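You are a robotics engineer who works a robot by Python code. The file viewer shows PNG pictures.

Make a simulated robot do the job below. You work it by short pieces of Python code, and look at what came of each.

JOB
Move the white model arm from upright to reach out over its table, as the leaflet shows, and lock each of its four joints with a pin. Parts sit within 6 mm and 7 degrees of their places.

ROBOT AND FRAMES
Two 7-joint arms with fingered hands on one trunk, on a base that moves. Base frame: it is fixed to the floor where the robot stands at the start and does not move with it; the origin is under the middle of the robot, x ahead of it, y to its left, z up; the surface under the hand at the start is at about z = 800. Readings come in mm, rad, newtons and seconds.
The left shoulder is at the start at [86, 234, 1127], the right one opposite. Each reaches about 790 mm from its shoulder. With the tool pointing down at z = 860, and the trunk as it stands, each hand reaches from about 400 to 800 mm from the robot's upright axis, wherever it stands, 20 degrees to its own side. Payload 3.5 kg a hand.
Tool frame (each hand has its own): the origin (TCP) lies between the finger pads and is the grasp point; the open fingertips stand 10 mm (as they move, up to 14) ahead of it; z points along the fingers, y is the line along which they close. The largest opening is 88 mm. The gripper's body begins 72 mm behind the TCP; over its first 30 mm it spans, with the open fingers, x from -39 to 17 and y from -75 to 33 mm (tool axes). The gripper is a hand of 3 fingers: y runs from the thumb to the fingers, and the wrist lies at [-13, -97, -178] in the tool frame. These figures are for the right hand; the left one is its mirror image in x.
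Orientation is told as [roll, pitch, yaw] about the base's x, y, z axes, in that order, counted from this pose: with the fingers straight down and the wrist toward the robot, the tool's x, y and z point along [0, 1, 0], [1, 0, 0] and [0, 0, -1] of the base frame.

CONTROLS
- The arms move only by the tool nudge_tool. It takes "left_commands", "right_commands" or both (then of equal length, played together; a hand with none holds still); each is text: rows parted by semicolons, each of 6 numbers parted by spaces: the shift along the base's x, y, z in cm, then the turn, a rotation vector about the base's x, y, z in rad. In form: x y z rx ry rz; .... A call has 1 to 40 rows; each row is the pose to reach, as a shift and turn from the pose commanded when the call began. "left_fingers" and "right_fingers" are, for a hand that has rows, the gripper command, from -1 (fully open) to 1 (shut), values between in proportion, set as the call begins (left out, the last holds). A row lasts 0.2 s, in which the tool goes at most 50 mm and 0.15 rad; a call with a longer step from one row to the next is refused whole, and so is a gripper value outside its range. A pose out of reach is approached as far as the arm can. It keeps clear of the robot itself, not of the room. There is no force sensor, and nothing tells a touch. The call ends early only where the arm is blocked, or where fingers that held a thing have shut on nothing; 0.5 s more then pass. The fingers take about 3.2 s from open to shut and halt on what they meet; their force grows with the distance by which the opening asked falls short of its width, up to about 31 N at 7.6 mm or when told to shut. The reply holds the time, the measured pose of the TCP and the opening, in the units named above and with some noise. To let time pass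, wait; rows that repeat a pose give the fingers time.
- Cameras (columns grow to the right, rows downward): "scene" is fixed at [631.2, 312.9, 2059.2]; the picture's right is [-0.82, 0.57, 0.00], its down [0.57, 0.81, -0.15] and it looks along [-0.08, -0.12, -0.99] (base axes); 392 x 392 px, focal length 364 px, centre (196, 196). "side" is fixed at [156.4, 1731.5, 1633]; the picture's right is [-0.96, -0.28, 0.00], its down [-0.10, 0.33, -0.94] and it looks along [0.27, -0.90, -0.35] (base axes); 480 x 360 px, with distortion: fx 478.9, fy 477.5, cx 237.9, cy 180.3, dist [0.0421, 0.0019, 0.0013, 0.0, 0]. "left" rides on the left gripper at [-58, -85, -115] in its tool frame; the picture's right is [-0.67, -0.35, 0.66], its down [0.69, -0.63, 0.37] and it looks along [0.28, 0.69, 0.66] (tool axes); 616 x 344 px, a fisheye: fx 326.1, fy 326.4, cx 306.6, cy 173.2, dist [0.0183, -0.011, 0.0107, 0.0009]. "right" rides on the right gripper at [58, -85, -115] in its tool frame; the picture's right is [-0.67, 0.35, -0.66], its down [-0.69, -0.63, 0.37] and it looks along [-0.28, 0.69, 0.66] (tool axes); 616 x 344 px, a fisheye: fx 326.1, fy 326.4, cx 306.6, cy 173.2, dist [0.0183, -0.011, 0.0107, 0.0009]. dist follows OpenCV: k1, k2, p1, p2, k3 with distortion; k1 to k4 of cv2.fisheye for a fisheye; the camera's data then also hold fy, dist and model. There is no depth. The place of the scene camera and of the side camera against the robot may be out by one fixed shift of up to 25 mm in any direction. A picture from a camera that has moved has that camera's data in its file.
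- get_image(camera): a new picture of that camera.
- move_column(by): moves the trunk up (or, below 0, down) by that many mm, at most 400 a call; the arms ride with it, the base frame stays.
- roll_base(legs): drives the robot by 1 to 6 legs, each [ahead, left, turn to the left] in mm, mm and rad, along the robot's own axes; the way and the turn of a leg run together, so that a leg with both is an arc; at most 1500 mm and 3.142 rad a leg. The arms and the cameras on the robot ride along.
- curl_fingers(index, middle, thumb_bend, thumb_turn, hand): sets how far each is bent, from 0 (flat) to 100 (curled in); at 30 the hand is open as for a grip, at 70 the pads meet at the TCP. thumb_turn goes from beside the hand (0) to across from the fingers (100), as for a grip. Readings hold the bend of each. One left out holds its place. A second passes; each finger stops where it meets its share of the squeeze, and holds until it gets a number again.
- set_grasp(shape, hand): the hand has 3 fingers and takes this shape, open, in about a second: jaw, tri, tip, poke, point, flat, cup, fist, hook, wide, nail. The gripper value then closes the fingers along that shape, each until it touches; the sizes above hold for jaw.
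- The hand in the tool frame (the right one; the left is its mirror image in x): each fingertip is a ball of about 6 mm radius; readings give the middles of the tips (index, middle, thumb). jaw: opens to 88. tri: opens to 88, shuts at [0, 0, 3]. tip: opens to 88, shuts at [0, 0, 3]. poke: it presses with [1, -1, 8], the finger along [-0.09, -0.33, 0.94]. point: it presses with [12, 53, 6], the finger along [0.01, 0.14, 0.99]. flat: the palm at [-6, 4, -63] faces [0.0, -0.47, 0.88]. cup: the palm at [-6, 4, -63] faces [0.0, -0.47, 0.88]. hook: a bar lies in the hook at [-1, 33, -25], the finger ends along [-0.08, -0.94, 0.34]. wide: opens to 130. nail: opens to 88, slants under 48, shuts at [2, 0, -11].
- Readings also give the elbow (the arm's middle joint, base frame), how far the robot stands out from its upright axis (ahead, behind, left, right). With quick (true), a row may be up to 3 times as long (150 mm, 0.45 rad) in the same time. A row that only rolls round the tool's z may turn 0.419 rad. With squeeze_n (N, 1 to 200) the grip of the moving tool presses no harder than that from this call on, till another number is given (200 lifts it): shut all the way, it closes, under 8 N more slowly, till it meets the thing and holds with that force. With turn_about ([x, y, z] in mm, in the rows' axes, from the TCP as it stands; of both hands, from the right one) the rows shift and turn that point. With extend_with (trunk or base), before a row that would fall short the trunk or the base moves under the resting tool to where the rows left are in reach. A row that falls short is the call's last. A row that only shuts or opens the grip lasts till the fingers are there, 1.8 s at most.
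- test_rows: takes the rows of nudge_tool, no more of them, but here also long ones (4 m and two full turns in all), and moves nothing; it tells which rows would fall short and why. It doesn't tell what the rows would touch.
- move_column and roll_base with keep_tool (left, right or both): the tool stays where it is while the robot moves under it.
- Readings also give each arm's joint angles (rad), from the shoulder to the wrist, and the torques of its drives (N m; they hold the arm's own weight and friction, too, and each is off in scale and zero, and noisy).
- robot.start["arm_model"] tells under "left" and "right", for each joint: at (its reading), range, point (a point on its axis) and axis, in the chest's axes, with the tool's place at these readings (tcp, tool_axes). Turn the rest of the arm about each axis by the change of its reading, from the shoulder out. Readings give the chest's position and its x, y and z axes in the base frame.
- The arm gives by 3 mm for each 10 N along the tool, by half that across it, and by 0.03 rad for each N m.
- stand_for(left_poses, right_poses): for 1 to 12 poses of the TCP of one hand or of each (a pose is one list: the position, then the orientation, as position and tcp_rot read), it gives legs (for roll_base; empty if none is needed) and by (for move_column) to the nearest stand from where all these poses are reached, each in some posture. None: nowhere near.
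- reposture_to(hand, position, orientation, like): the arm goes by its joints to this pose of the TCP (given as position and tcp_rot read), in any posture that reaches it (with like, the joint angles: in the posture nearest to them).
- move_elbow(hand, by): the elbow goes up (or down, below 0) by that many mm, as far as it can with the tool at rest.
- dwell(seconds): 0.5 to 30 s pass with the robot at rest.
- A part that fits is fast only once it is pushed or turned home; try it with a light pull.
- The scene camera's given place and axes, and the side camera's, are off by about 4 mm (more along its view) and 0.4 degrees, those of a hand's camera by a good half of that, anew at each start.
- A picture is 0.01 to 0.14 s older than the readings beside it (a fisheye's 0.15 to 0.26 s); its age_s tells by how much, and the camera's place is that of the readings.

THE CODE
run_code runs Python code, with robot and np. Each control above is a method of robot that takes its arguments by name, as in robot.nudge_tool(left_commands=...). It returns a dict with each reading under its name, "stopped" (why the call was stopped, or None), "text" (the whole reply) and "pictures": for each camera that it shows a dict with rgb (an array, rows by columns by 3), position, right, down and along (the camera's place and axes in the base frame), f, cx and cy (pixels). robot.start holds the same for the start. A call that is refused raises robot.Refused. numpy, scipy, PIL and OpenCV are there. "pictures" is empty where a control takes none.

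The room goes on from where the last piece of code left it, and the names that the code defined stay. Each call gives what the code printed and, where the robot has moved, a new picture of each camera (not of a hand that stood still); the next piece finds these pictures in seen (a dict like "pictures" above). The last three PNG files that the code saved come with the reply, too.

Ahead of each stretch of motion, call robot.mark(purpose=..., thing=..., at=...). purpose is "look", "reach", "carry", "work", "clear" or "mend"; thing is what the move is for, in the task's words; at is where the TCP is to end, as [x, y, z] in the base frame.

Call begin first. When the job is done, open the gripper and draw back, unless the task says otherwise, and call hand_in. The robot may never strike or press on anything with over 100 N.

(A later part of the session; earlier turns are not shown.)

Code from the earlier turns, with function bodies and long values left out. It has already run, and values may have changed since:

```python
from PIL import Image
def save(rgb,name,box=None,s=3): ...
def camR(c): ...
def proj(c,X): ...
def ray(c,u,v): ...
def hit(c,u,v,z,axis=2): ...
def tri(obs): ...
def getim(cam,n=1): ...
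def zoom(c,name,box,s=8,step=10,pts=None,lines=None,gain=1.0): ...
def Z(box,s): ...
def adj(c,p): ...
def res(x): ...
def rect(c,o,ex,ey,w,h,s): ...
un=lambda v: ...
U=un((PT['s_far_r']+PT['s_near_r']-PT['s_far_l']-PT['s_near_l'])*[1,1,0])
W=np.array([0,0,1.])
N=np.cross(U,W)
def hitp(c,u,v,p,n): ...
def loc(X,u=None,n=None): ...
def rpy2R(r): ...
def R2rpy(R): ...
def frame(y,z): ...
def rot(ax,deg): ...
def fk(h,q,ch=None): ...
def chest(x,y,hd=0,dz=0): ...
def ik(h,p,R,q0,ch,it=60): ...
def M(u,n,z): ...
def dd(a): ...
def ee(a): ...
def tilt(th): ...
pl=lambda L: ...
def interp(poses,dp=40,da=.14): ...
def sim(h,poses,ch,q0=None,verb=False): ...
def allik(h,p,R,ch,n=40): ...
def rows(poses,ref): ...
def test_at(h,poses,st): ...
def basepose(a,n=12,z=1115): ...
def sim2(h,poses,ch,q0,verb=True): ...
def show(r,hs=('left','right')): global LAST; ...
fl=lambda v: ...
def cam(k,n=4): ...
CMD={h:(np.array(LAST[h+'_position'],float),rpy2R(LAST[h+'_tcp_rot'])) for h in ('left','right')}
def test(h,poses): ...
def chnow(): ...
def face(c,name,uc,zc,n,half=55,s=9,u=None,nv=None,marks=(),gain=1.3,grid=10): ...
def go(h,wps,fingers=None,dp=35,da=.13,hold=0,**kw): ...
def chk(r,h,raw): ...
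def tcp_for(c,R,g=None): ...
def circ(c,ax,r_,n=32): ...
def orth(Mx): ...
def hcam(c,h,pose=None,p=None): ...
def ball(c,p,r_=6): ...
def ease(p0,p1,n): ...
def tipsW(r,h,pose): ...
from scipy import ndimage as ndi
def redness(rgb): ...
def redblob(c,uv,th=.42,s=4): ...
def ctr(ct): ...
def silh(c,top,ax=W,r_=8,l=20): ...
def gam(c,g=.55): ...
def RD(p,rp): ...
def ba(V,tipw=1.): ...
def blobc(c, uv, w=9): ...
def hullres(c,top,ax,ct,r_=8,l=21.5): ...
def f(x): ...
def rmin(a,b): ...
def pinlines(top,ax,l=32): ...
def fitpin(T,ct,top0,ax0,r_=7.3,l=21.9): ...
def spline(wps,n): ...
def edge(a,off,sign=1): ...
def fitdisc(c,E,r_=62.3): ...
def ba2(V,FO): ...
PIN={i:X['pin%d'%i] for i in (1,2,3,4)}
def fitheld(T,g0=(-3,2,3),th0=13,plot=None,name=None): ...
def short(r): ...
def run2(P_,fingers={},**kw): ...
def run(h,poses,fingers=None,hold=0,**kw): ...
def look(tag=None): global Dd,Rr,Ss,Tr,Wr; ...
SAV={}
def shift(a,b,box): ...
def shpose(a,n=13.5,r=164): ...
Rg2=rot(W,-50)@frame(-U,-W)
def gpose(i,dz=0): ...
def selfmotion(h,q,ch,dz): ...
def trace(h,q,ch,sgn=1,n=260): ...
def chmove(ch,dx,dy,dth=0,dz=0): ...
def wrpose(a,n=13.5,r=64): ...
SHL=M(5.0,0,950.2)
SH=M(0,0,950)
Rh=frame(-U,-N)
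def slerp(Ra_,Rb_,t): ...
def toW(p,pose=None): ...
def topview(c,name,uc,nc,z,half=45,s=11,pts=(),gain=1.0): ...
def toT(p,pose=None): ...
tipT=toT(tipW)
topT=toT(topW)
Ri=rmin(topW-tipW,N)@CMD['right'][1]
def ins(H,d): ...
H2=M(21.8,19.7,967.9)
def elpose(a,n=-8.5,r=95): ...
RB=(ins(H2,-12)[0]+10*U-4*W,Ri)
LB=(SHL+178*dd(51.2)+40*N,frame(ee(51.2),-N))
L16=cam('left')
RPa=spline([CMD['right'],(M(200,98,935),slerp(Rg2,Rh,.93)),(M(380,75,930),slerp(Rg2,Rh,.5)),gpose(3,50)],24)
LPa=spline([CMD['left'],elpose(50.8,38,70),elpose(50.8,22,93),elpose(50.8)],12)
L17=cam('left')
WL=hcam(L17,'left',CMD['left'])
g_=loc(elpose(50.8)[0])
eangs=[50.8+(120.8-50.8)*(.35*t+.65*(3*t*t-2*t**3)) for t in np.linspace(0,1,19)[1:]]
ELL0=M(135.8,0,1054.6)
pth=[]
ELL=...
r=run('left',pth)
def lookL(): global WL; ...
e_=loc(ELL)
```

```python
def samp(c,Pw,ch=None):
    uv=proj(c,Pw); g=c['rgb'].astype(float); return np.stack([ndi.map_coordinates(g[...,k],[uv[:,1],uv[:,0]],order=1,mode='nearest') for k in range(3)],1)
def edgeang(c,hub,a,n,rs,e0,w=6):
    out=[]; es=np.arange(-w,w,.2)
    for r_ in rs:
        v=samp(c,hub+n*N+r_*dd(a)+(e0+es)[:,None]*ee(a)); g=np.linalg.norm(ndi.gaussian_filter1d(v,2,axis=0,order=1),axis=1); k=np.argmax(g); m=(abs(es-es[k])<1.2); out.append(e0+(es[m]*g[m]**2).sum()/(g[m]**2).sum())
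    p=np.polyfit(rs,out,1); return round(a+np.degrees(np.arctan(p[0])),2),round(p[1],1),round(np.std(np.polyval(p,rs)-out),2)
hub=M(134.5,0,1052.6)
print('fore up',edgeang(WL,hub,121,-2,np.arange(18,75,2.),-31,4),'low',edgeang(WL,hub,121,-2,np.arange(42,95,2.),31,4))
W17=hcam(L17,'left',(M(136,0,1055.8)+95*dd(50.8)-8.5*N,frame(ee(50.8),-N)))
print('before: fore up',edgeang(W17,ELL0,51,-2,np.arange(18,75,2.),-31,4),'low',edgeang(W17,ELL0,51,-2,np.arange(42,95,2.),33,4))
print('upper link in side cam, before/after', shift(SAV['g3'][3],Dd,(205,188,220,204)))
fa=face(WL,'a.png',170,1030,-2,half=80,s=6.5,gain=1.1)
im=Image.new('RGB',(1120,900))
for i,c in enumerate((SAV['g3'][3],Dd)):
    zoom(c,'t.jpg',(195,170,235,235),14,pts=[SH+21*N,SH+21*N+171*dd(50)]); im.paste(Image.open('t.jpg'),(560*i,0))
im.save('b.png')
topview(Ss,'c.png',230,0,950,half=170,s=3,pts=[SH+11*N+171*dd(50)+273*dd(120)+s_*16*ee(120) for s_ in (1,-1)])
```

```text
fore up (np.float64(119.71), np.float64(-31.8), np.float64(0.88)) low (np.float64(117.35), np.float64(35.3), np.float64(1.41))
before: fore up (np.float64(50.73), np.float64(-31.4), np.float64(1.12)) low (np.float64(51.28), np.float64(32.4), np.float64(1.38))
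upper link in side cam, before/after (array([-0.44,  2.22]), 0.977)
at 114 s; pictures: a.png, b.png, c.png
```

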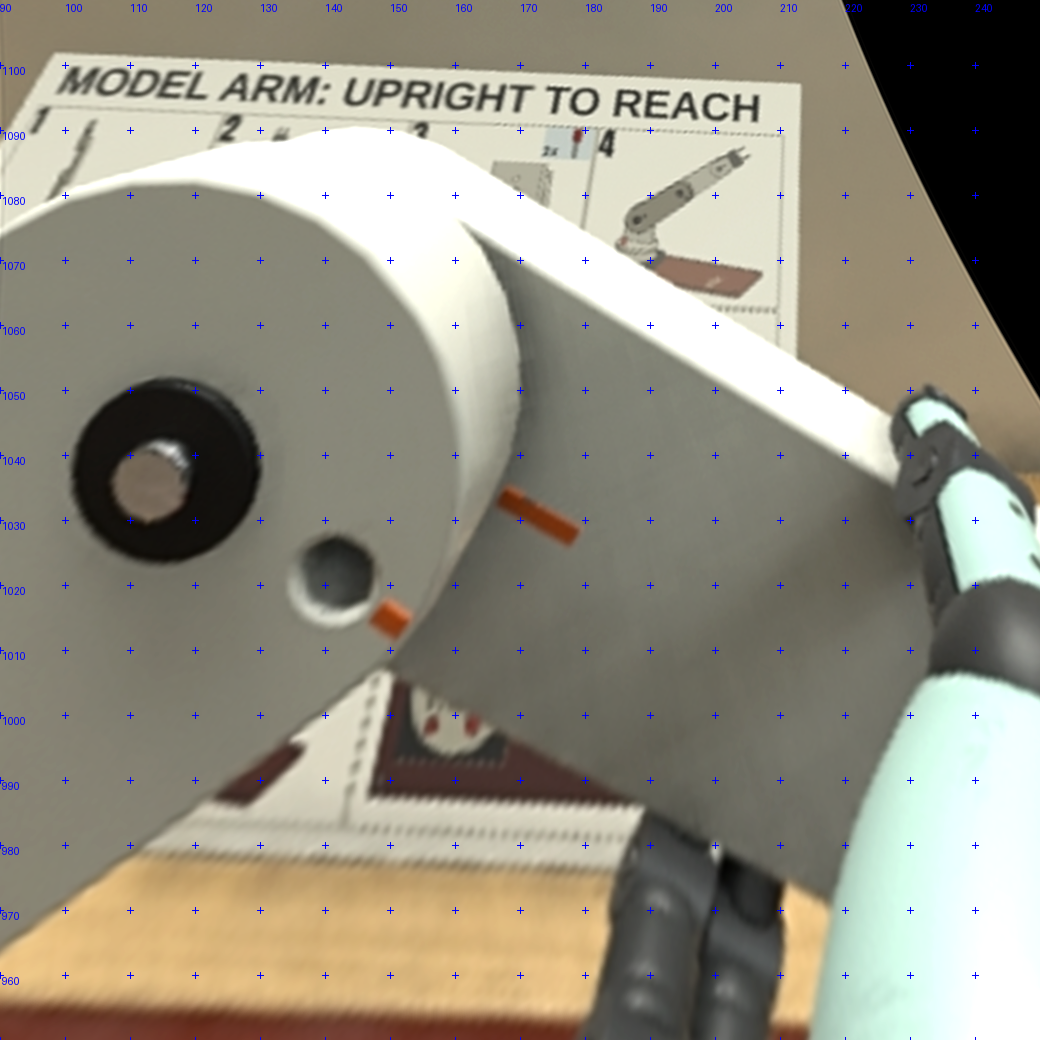

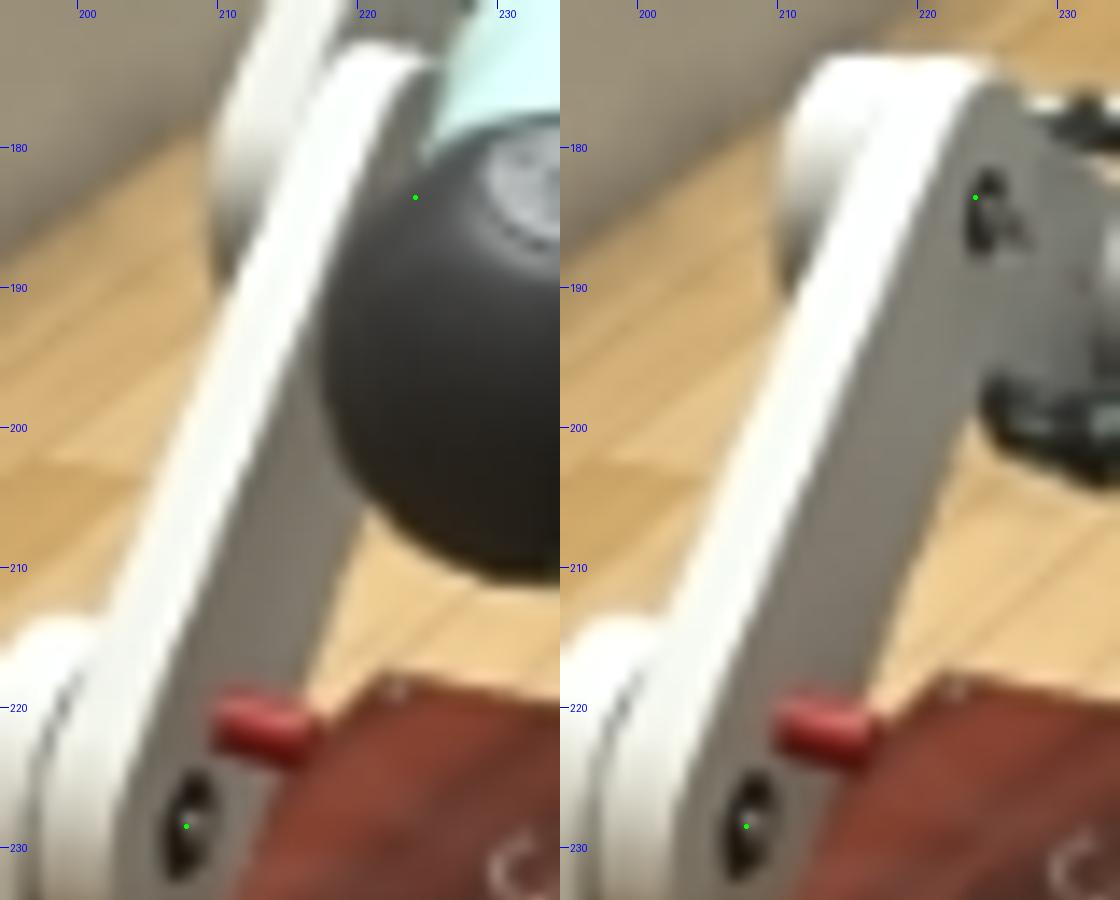

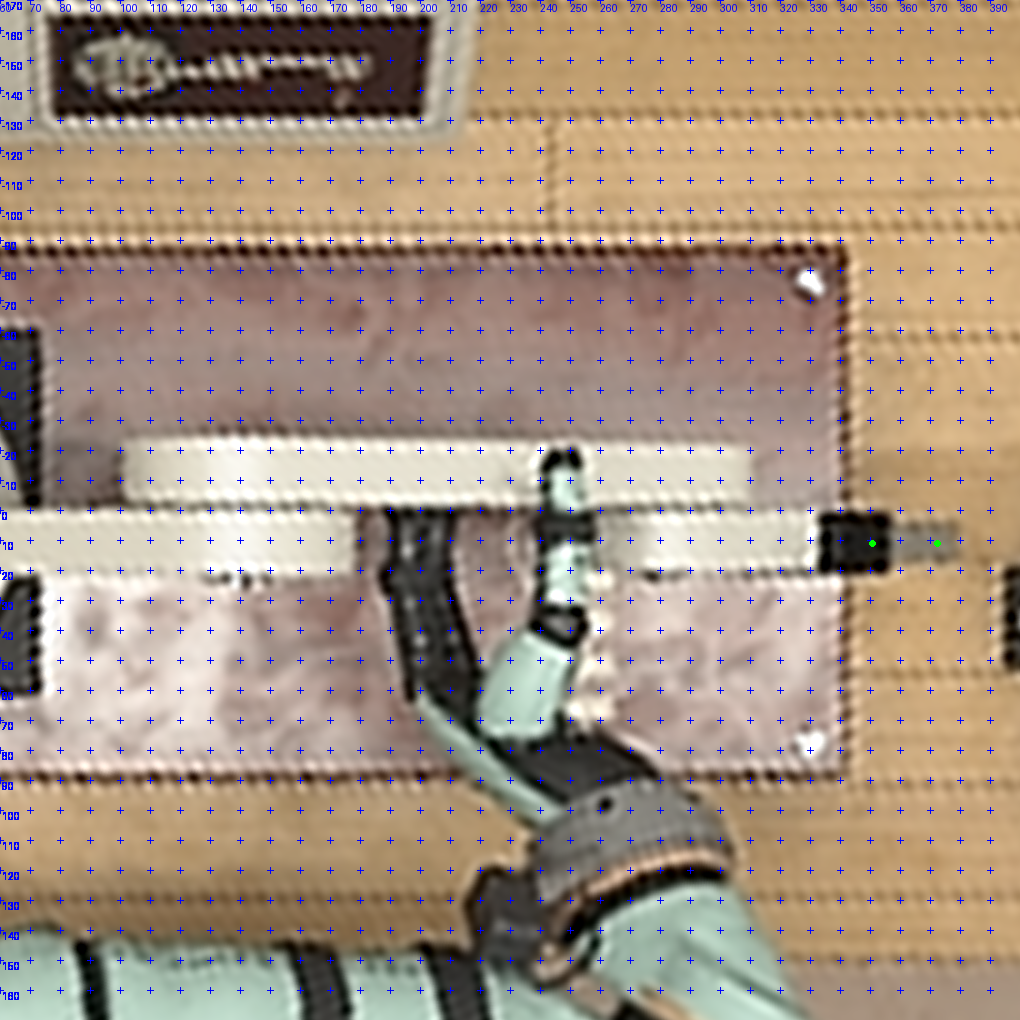

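```python
D_before=Dd
def nudgeL(du,dz,da,n=4):
    p,R_=CMD['left']; return run('left',[(p+(du*U+dz*W)*i/n,rot(-N,da*i/n)@R_ if da else R_) for i in range(1,n+1)])
print(rot(-N,10)@dd(50),dd(60))
r=nudgeL(-5.8,3.8,1.6)
def elcheck():
    global Dd,Ss
    lookL(); Dd=cam('side',8); Ss=cam('scene',6)
    face(WL,'a.png',170,1035,-2,half=80,s=6.5,gain=1.1); face(WL,'c.png',145,1050,19.5,half=40,s=11,gain=1.1)
    im=Image.new('RGB',(1120,900))
    for i,c in enumerate((SAV['g3'][3],Dd)):
        zoom(c,'t.jpg',(195,170,235,235),14,pts=[SH+21*N,SH+21*N+171*dd(50)]); im.paste(Image.open('t.jpg'),(560*i,0))
    im.save('b.png')
    for c in (SAV['h2'][3],SAV['g3'][3],D_before,Dd): print(np.mean([edge(c['rgb'][v,int(204-(v-205)*.36)-5:int(204-(v-205)*.36)+7,2],int(204-(v-205)*.36)-5) for v in range(192,204)]))
elcheck()
```

```text
[-0.09 -0.86  0.5 ] [-0.09 -0.86  0.5 ]
t 115.2 stopped None
left [650.6, 207.3, 1009.5] [ 214.41   -8.87 1009.5 ] [-1.557, 1.025, 1.466] open 50.7 q [2.131, 0.429, -1.571, 1.543, 1.794, -2.271, -0.949] tq [18.21, 9.87, 5.15, -2.74, -1.12, -2.46, -0.11] tips [[-3.6, 34.1, 2.6], [9.7, 33.1, 3.0], [1.9, -35.4, 1.7]]
  err [-0.04 -3.82 -2.66] [-0.58  0.48 -0.39]
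208.14620363272817
208.15522892575254
208.6102890613033
208.15676932513966
at 115 s; pictures: scene, left, side, a.png, c.png, b.png
```

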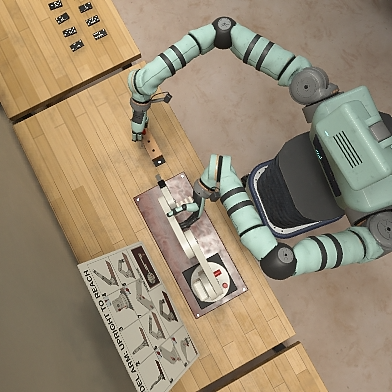

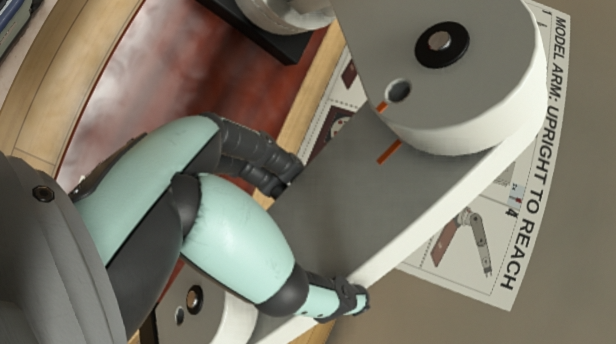

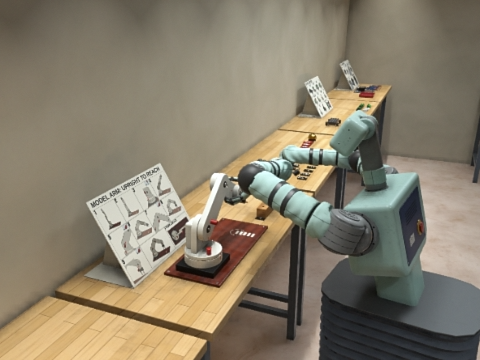

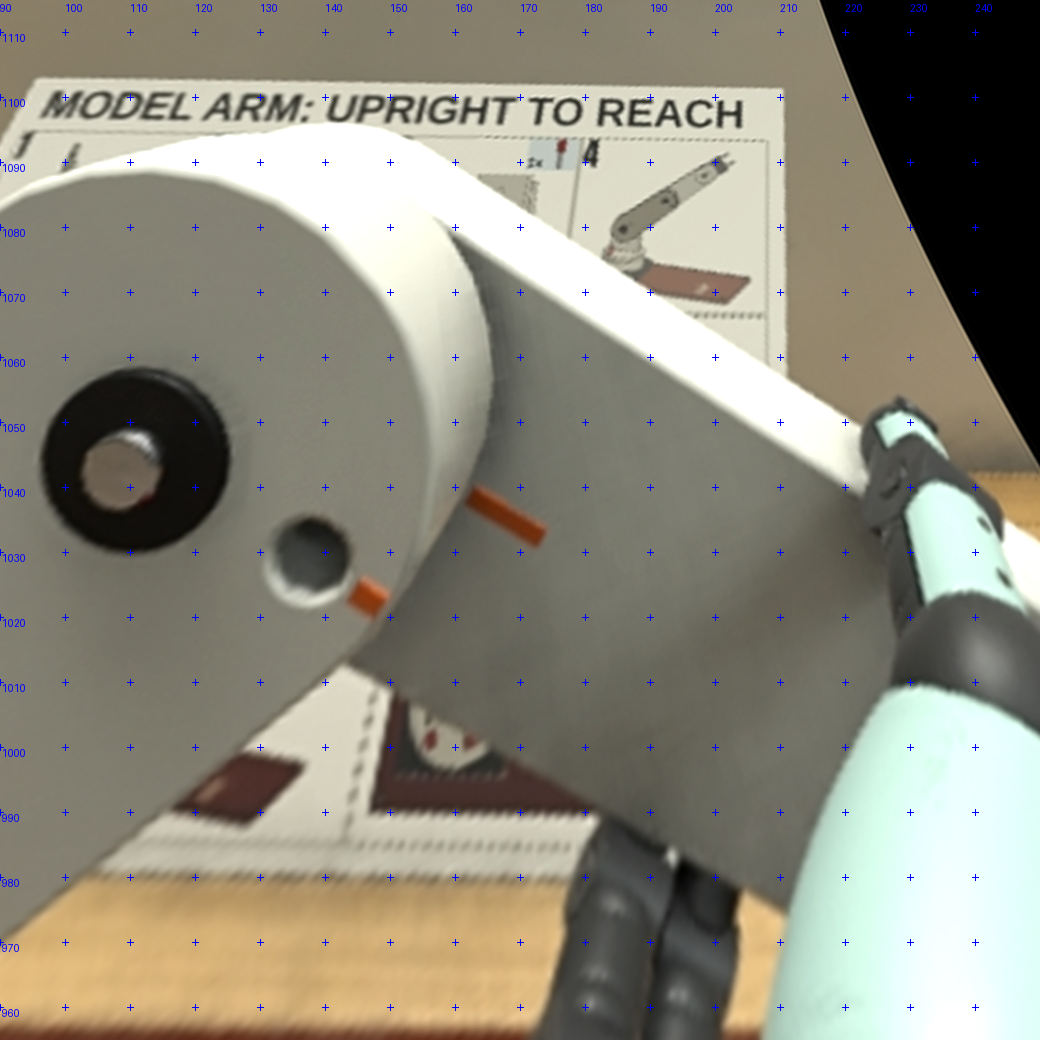

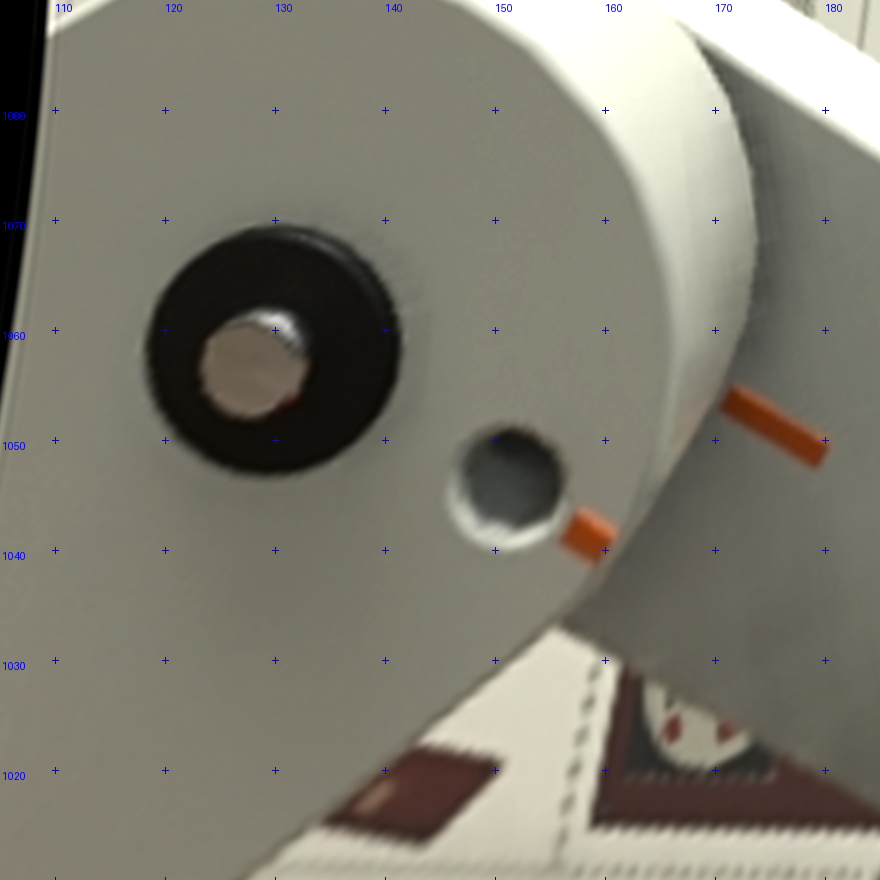

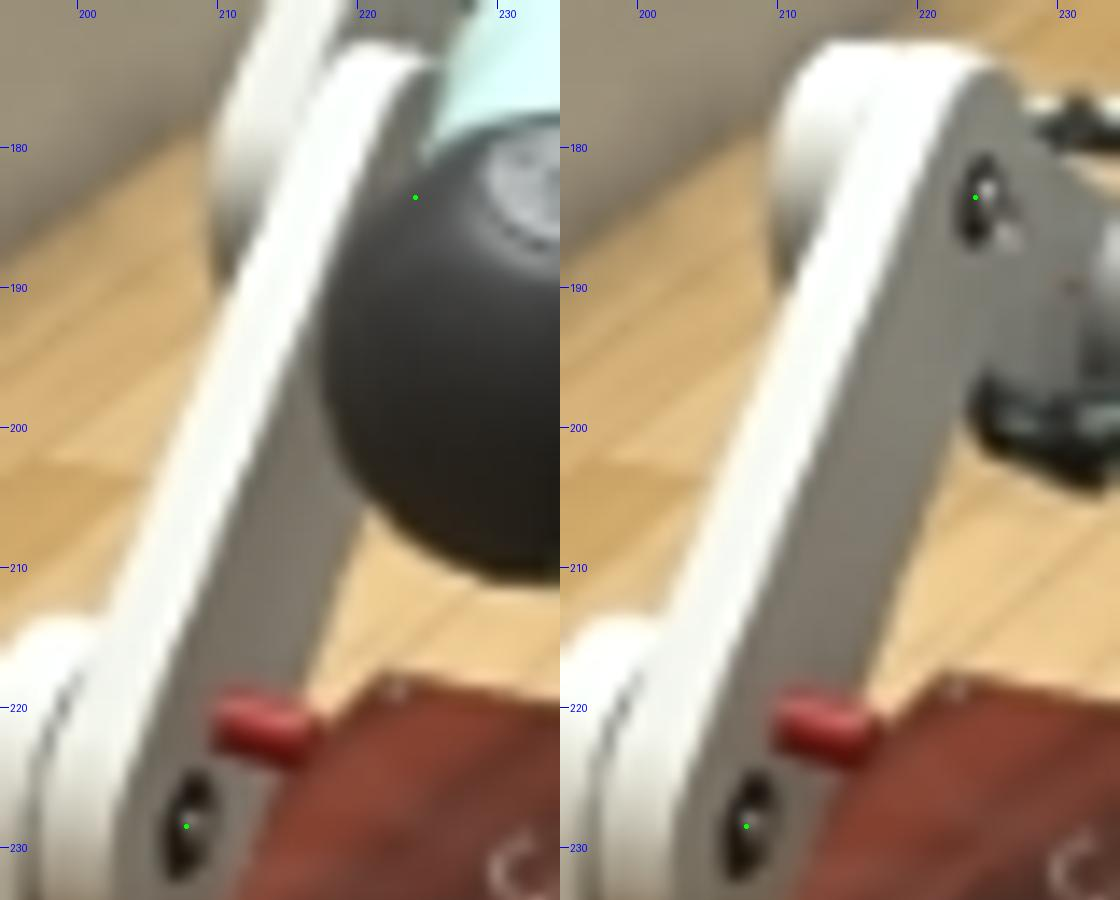

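```python
p,R_=CMD['left']; P1=(p+2.5*U-1.8*W,rot(-N,-.5)@R_)
LH=(M(65,72,1175),frame(ee(32),-N))
robot.mark(purpose='clear',thing='model arm forearm link',at=fl(LH[0]))
LPa=[P1]*4+spline([P1,(P1[0]+42*N,P1[1]),(M(175,66,1085),frame(ee(95),-N)),LH],20)
r=run('left',LPa,fingers=-1)
EL=SH+171*dd(50.5); H3=EL+24.5*dd(120.5)+19.7*N
robot.mark(purpose='carry',thing='third pin, to the elbow joint',at=fl(H3+13*N))
G=(CMD['right'][0]-.7*W,Rg2)
r=run('right',[G],fingers=0.77,hold=5,squeeze_n=8)
assert 7<r['right_opening']<18
r=run('right',[(G[0]+dz*W,Rg2) for dz in (3,8,15,23,31,39,47,53)])
look('g3l'); lookL()
zoom(gam(Tr,.8),'a.png',(220,190,340,280),7,lines=pinlines(topT,un(topT-tipT),35))
face(WL,'b.png',190,1010,19.5,half=130,s=4,gain=1.1,grid=20)
zoom(Dd,'c.png',(190,165,260,235),13,pts=[SH+21*N,SH+21*N+171*dd(50),SH+21*N+171*dd(50)+160*dd(120)])
```

```text
t 120.9 stopped None
left [587.8, 363.5, 1175.2] [  66.03   70.65 1175.2 ] [1.574, 0.562, -1.679] open 88.0 q [1.901, 1.382, -0.843, 2.335, 1.508, -1.443, -0.433] tq [9.38, 1.52, 4.77, -2.66, -0.59, 0.03, 0.01] tips [[-5.1, 49.4, 2.3], [8.1, 50.3, 3.9], [-0.1, -50.3, 1.6]]
  err [ 1.23 -1.17  0.2 ] [ 0.18 -0.18 -0.01]
t 123.3 stopped None
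right [565.0, -120.4, 853.2] [549.51  40.34 853.2 ] [0.0, 0.001, 0.59] open 12.7 q [1.244, 1.326, -0.904, 1.37, 2.22, -1.194, -0.307] tq [11.0, 6.23, 7.35, 0.54, 0.49, 0.6, -0.13] tips [[4.8, 11.4, 3.4], [-8.8, 8.3, 1.8], [-0.3, -12.1, 1.7]]
  err [0.53 0.3  0.3 ] [-0.03  0.05  0.09]
t 125.4 stopped None
right [563.8, -120.8, 907.7] [550.04  41.49 907.7 ] [0.0, 0.001, 0.59] open 12.5 q [1.333, 1.367, -0.887, 1.379, 2.279, -1.314, -0.222] tq [10.72, 6.54, 7.11, -0.19, 0.26, 0.25, -0.16] tips [[4.8, 11.4, 3.4], [-8.4, 9.3, 1.4], [0.4, -11.0, 2.0]]
  err [-0.67 -0.1   1.8 ] [-0.03  0.05  0.09]
at 125 s; pictures: scene, right, left, side, a.png, b.png, c.png
```

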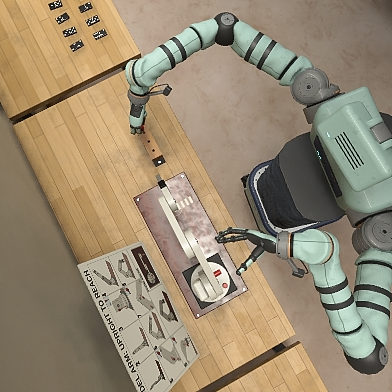

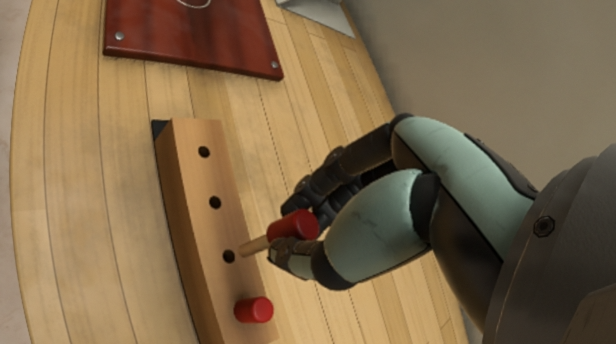

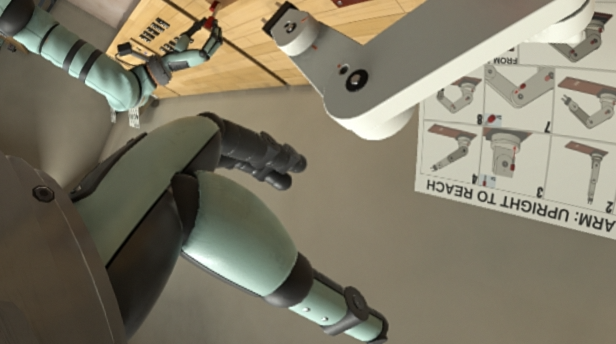

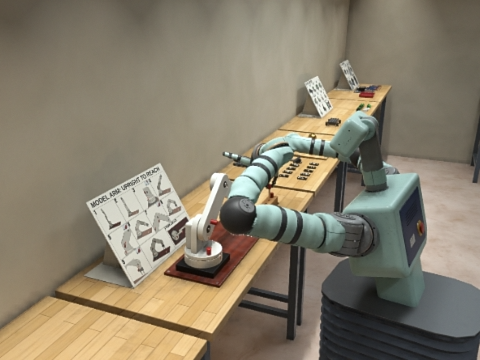

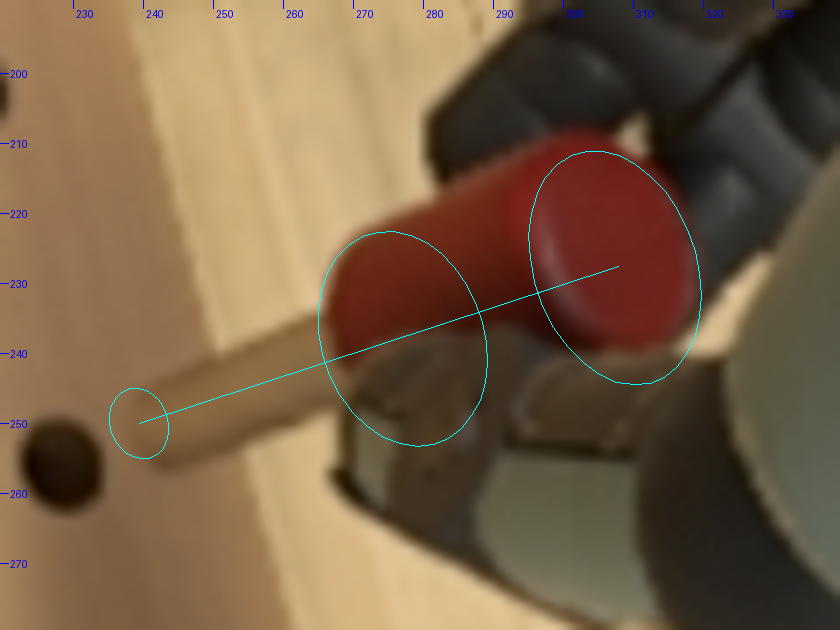

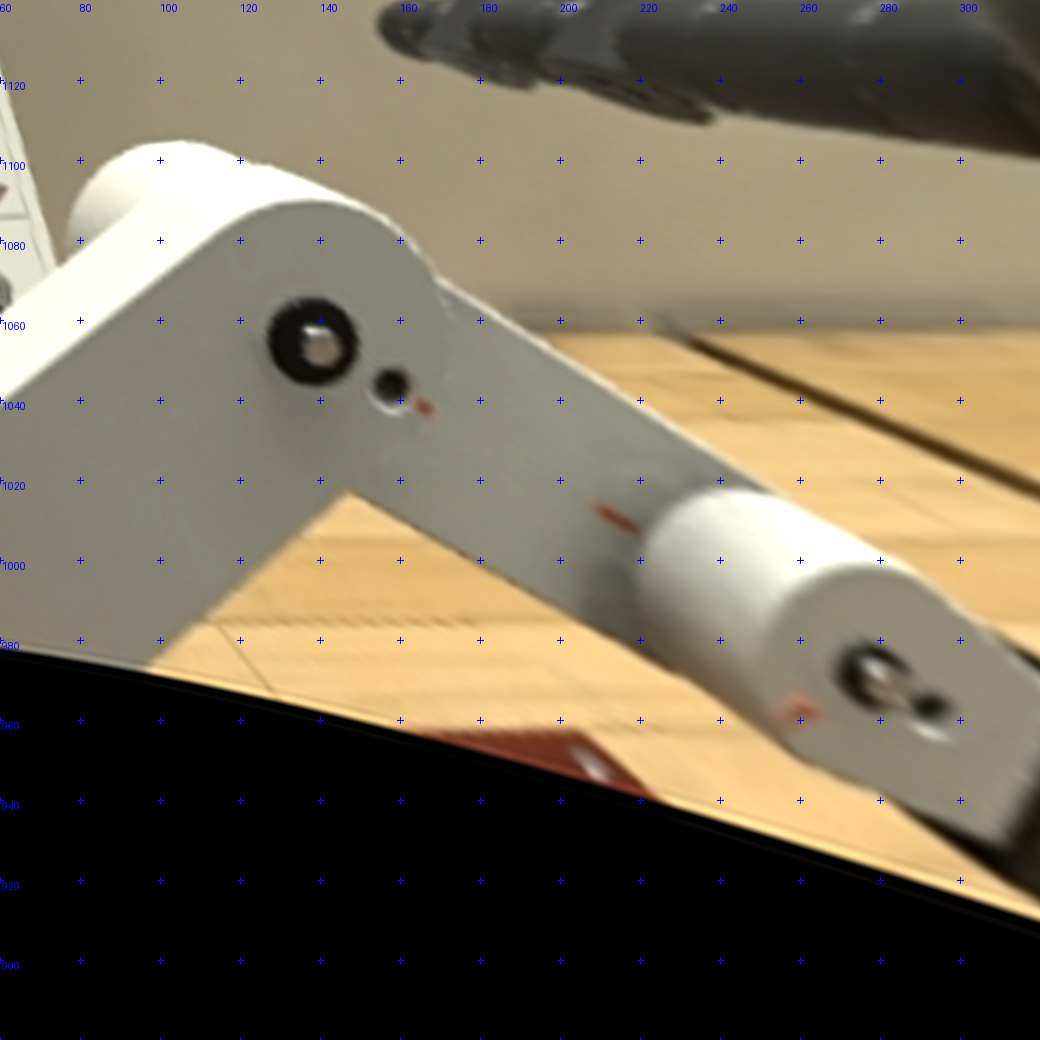

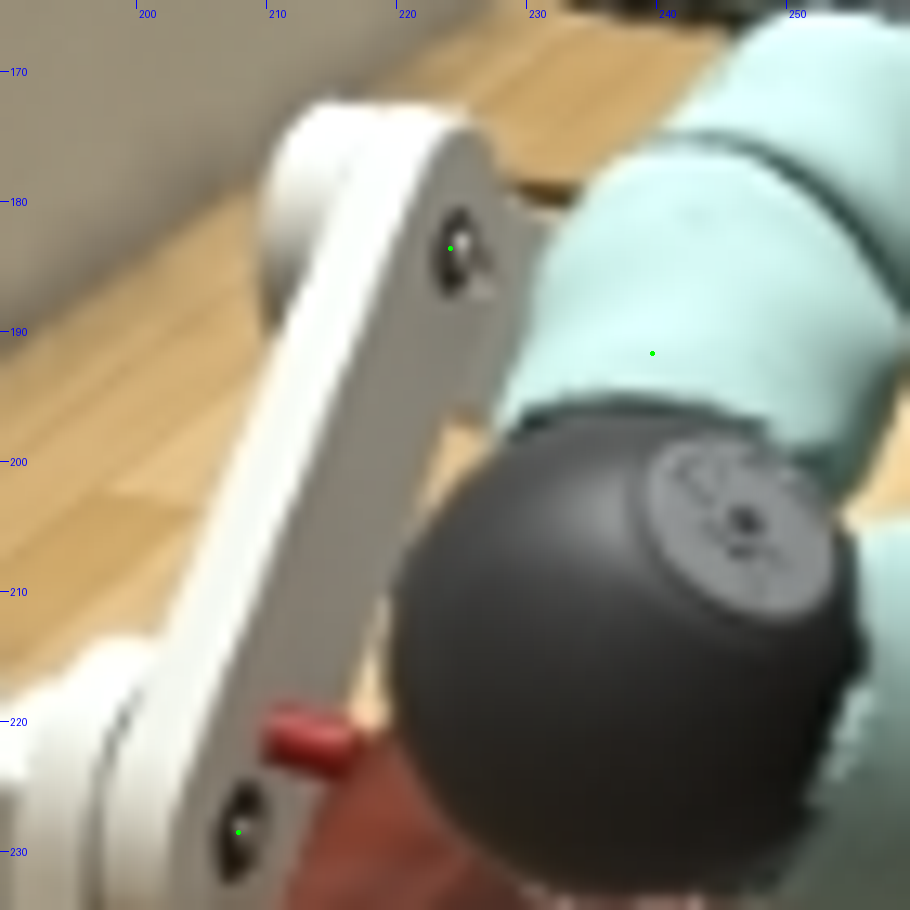

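```python
tipT=hit(Tr,241,250.3,49); topT=hit(Tr,305.6,224.3,-8); print(tipT,topT)
Ri=rmin(Rh@(topT-tipT),N)@Rh
HOV=ins(H3,-15)
pth=spline([CMD['right'],(M(440,90,945),slerp(Rg2,Ri,.45)),(M(300,105,1000),slerp(Rg2,Ri,.92)),(M(195,98,1036),Ri),HOV],23)
r=run('right',pth)
look('h3'); lookL(); h_=loc(H3); e_=loc(EL)
face(Wr,'a.png',150,1045,19.7,half=40,s=12,marks=[(h_[0],h_[2],5.5),(e_[0],e_[2],11)],gain=1.7,grid=5)
topview(Ss,'b.png',h_[0],55,h_[2],pts=[toW(topT),toW(tipT),H3],s=10)
face(WL,'c.png',170,1035,19.7,half=45,s=9,gain=1.1)
print(h_,e_)
```

```text
[-0.45  1.29 49.  ] [-0.52  2.78 -8.  ]
t 131.2 stopped None
right [563.9, 275.2, 1047.6] [ 156.41   84.74 1047.6 ] [-1.574, -0.003, 1.487] open 11.3 q [1.323, 0.737, -0.85, 2.307, 0.466, -1.126, -0.147] tq [9.92, 2.32, 6.28, 0.9, -0.44, 0.03, -0.19] tips [[5.4, 12.0, 2.3], [-8.4, 9.3, 1.4], [0.7, -12.9, 1.1]]
  err [-1.17 -0.67  1.77] [ 0.16 -0.12 -0.01]
[ 153.06   19.7  1046.33] [ 131.95    0.   1058.77]
at 131 s; pictures: scene, right, side, a.png, b.png, c.png
```

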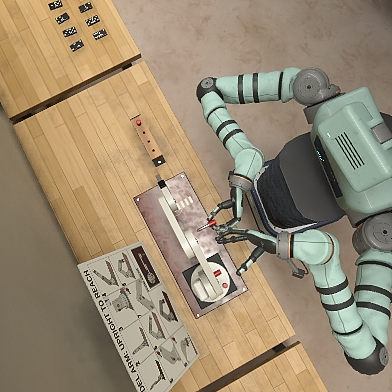

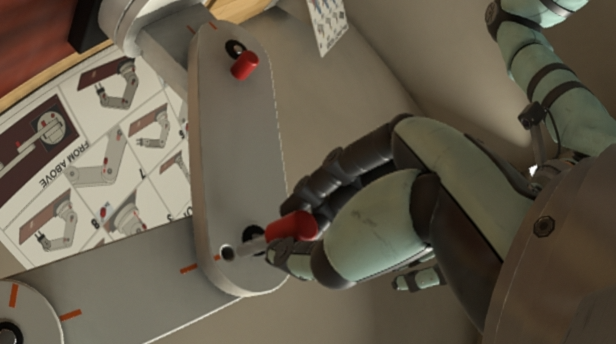

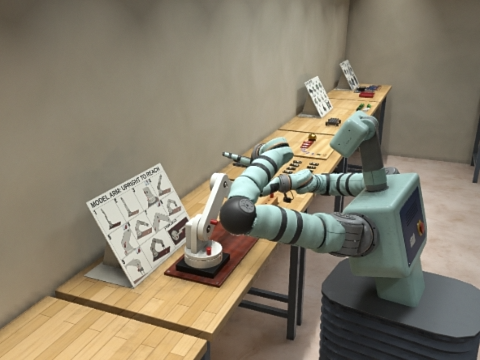

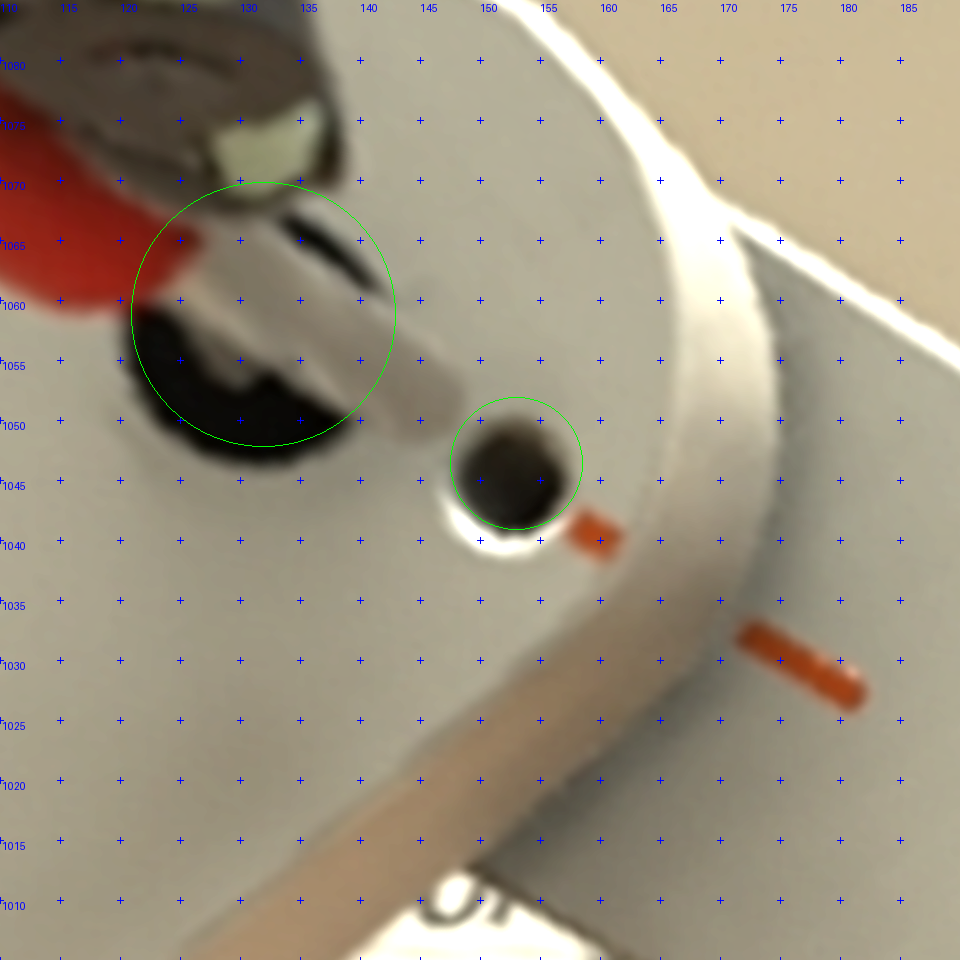

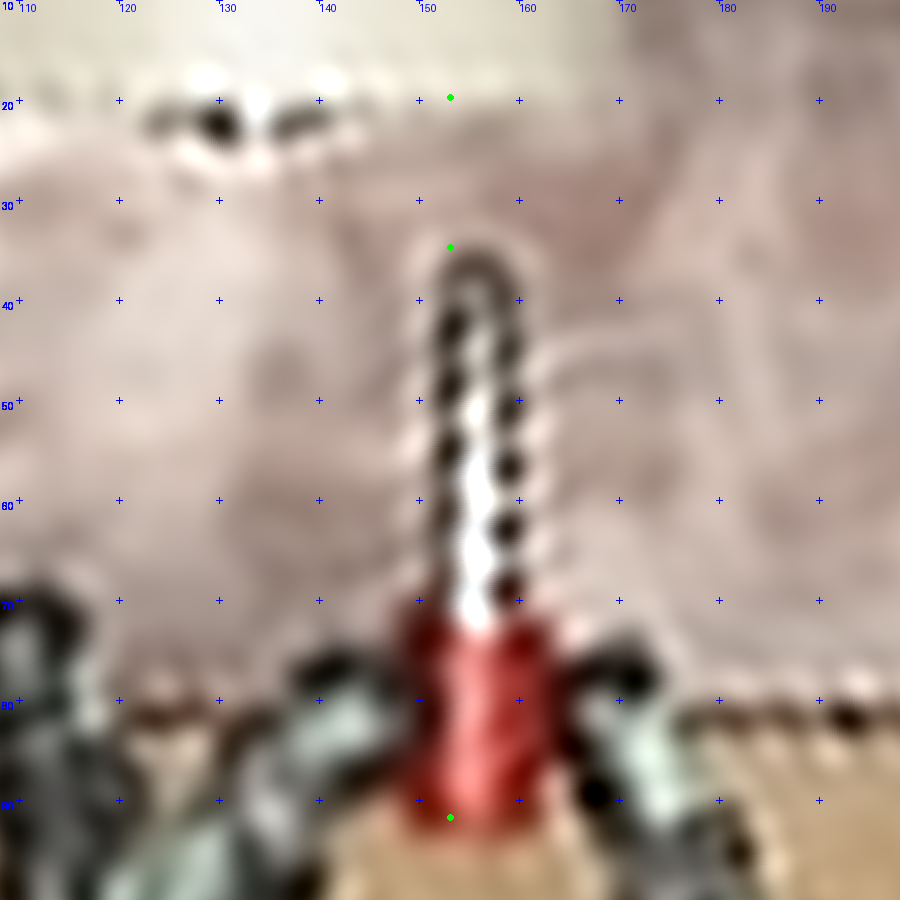

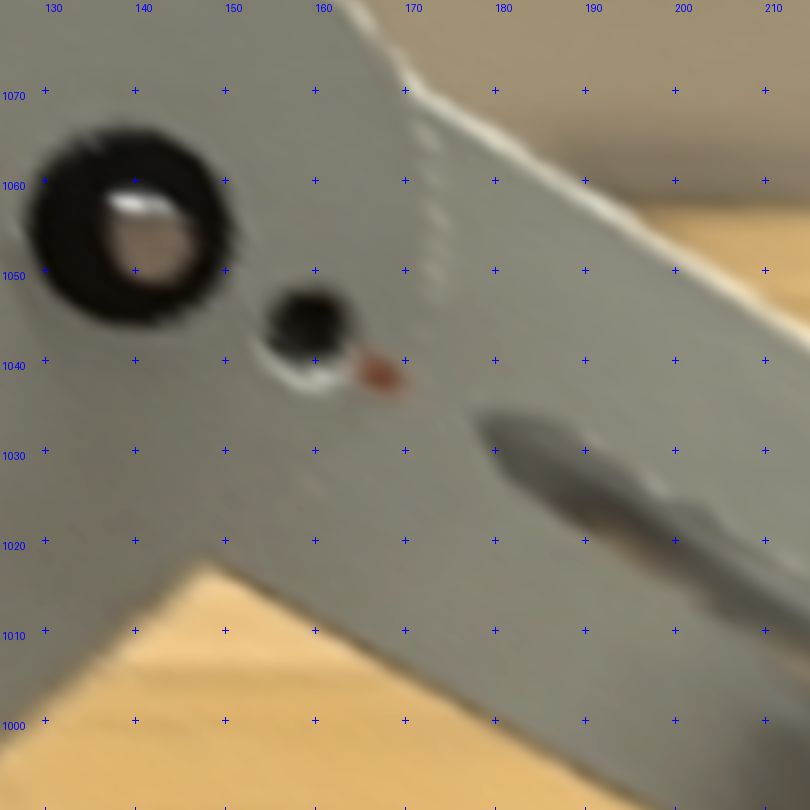

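```python
H3=M(151.3,20.3,1045.2)
r=run('right',ease(CMD['right'],ins(H3,-3.5),4))
look('h3b'); lookL(); h_=loc(H3)
face(Wr,'a.png',148,1046,20.3,half=25,s=16,marks=[(h_[0],h_[2],5.5)],gain=1.7,grid=5)
topview(Ss,'b.png',h_[0],50,h_[2],pts=[toW(topT),toW(tipT),H3],s=9)
face(WL,'c.png',165,1040,20.3,half=25,s=14,gain=1.1)
```

```text
t 132.5 stopped None
right [575.3, 276.1, 1044.5] [ 154.27   73.5  1044.5 ] [-1.574, -0.003, 1.487] open 10.0 q [1.328, 0.73, -0.857, 2.265, 0.45, -1.086, -0.164] tq [10.38, 1.88, 6.38, 1.01, -0.4, -0.01, -0.16] tips [[4.8, 10.6, 3.8], [-10.0, 9.7, 3.9], [0.7, -12.9, 1.1]]
  err [-0.8  -0.32 -0.19] [ 0.16 -0.12 -0.01]
at 133 s; pictures: scene, right, side, a.png, b.png, c.png
```

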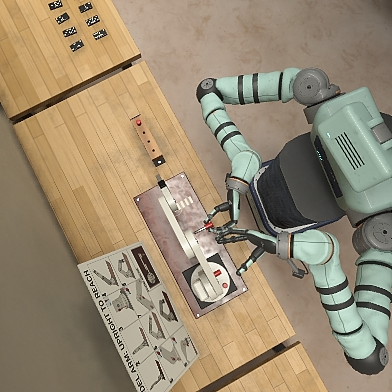

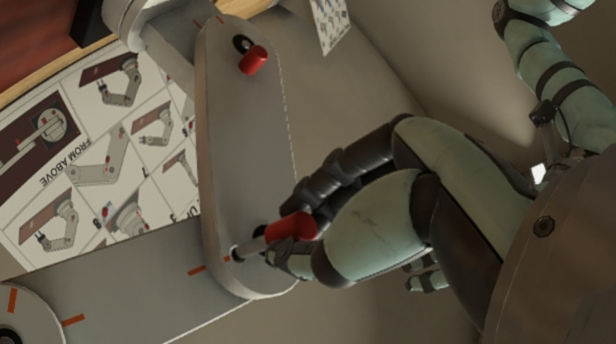

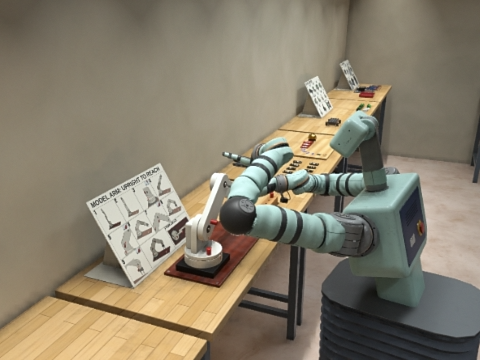

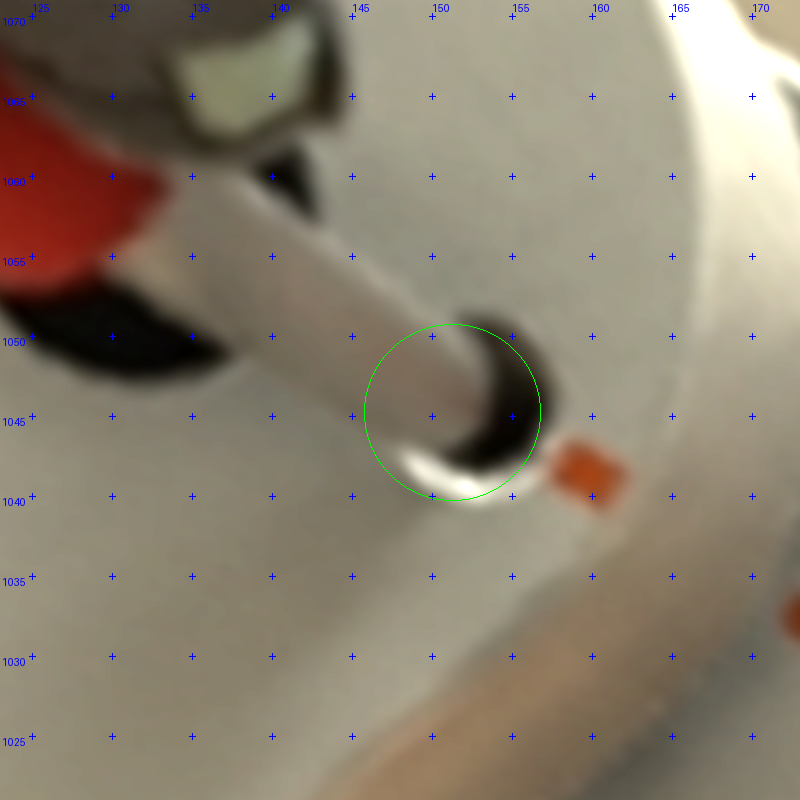

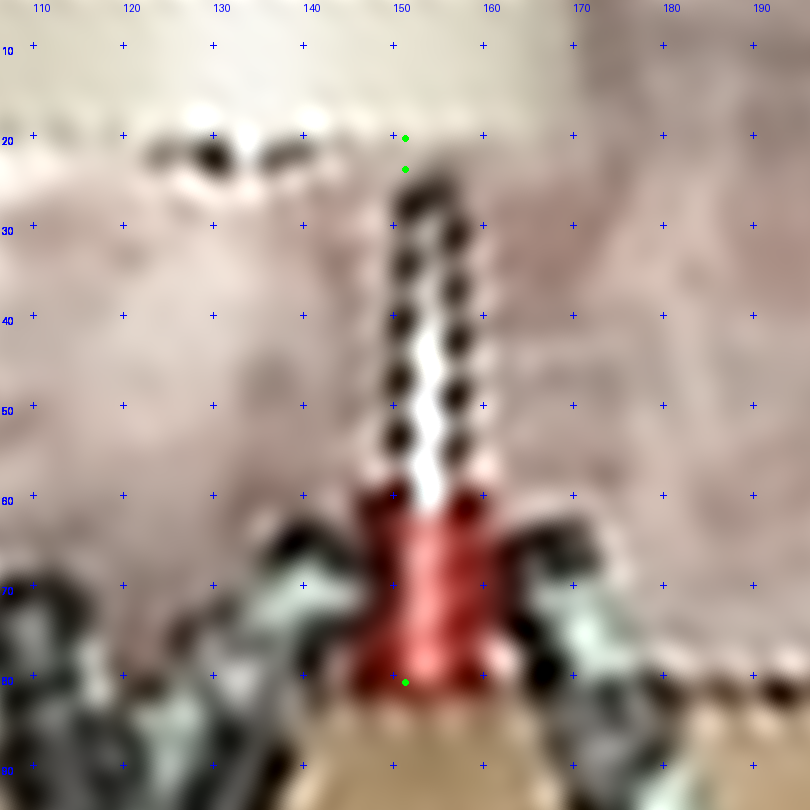

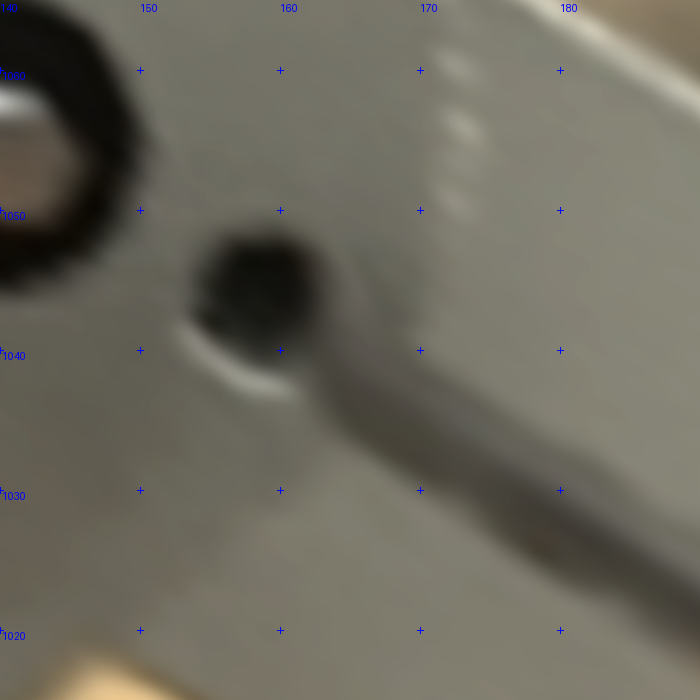

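```python
H3=M(151.3,20.3,1045.8)
r=run('right',[ins(H3,d) for d in (-1.5,1,4,8,12,16,19,22,25,28)])
look('h3c'); sft=shift(SAV['h3b'][0],Rr,(285,212,316,234))[0]; lag=(np.array(r['right_position'])-CMD['right'][0])@N; print(sft,lag)
topview(Ss,'a.png',h_[0],50,h_[2],pts=[toW(topT),H3],s=8)
if np.linalg.norm(sft)<2.5 and lag<2.8:
    robot.mark(purpose='work',thing='third pin, press home',at=fl(ins(H3,38.5)[0]))
    r=run('right',[ins(H3,d) for d in (30.5,33,35,36.7,37.7)])
    look('h3d'); print(shift(SAV['h3c'][0],Rr,(285,212,316,234)))
    topview(Ss,'b.png',h_[0],50,h_[2],pts=[toW(topT),H3],s=8)
lookL(); face(WL,'c.png',165,1040,20.3,half=40,s=9,gain=1.1)
```

```text
t 135.0 stopped None
right [607.6, 272.7, 1046.2] [ 154.11   41.03 1046.2 ] [-1.572, -0.003, 1.487] open 10.5 q [1.36, 0.724, -0.866, 2.142, 0.438, -0.965, -0.211] tq [10.99, 2.51, 6.86, 1.2, -0.4, 0.03, -0.14] tips [[4.8, 10.6, 3.8], [-10.0, 9.7, 3.9], [-1.1, -12.8, 2.1]]
  err [ 0.19 -0.27  0.91] [ 0.17 -0.01 -0.01]
[ 0.2  -0.29] -0.2223582328701235
t 136.4 stopped None
right [616.4, 270.9, 1045.6] [ 154.94   32.08 1045.6 ] [-1.574, -0.003, 1.487] open 11.8 q [1.367, 0.723, -0.869, 2.108, 0.435, -0.93, -0.227] tq [11.3, 2.58, 6.99, 0.97, -0.45, 0.04, -0.17] tips [[4.8, 10.6, 3.8], [-10.0, 9.7, 3.9], [0.3, -12.9, 2.1]]
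  err [-0.65 -1.01  0.31] [ 0.16 -0.12 -0.01]
(array([-1.82,  0.28]), 0.896)
at 136 s; pictures: scene, right, side, a.png, b.png, c.png
```

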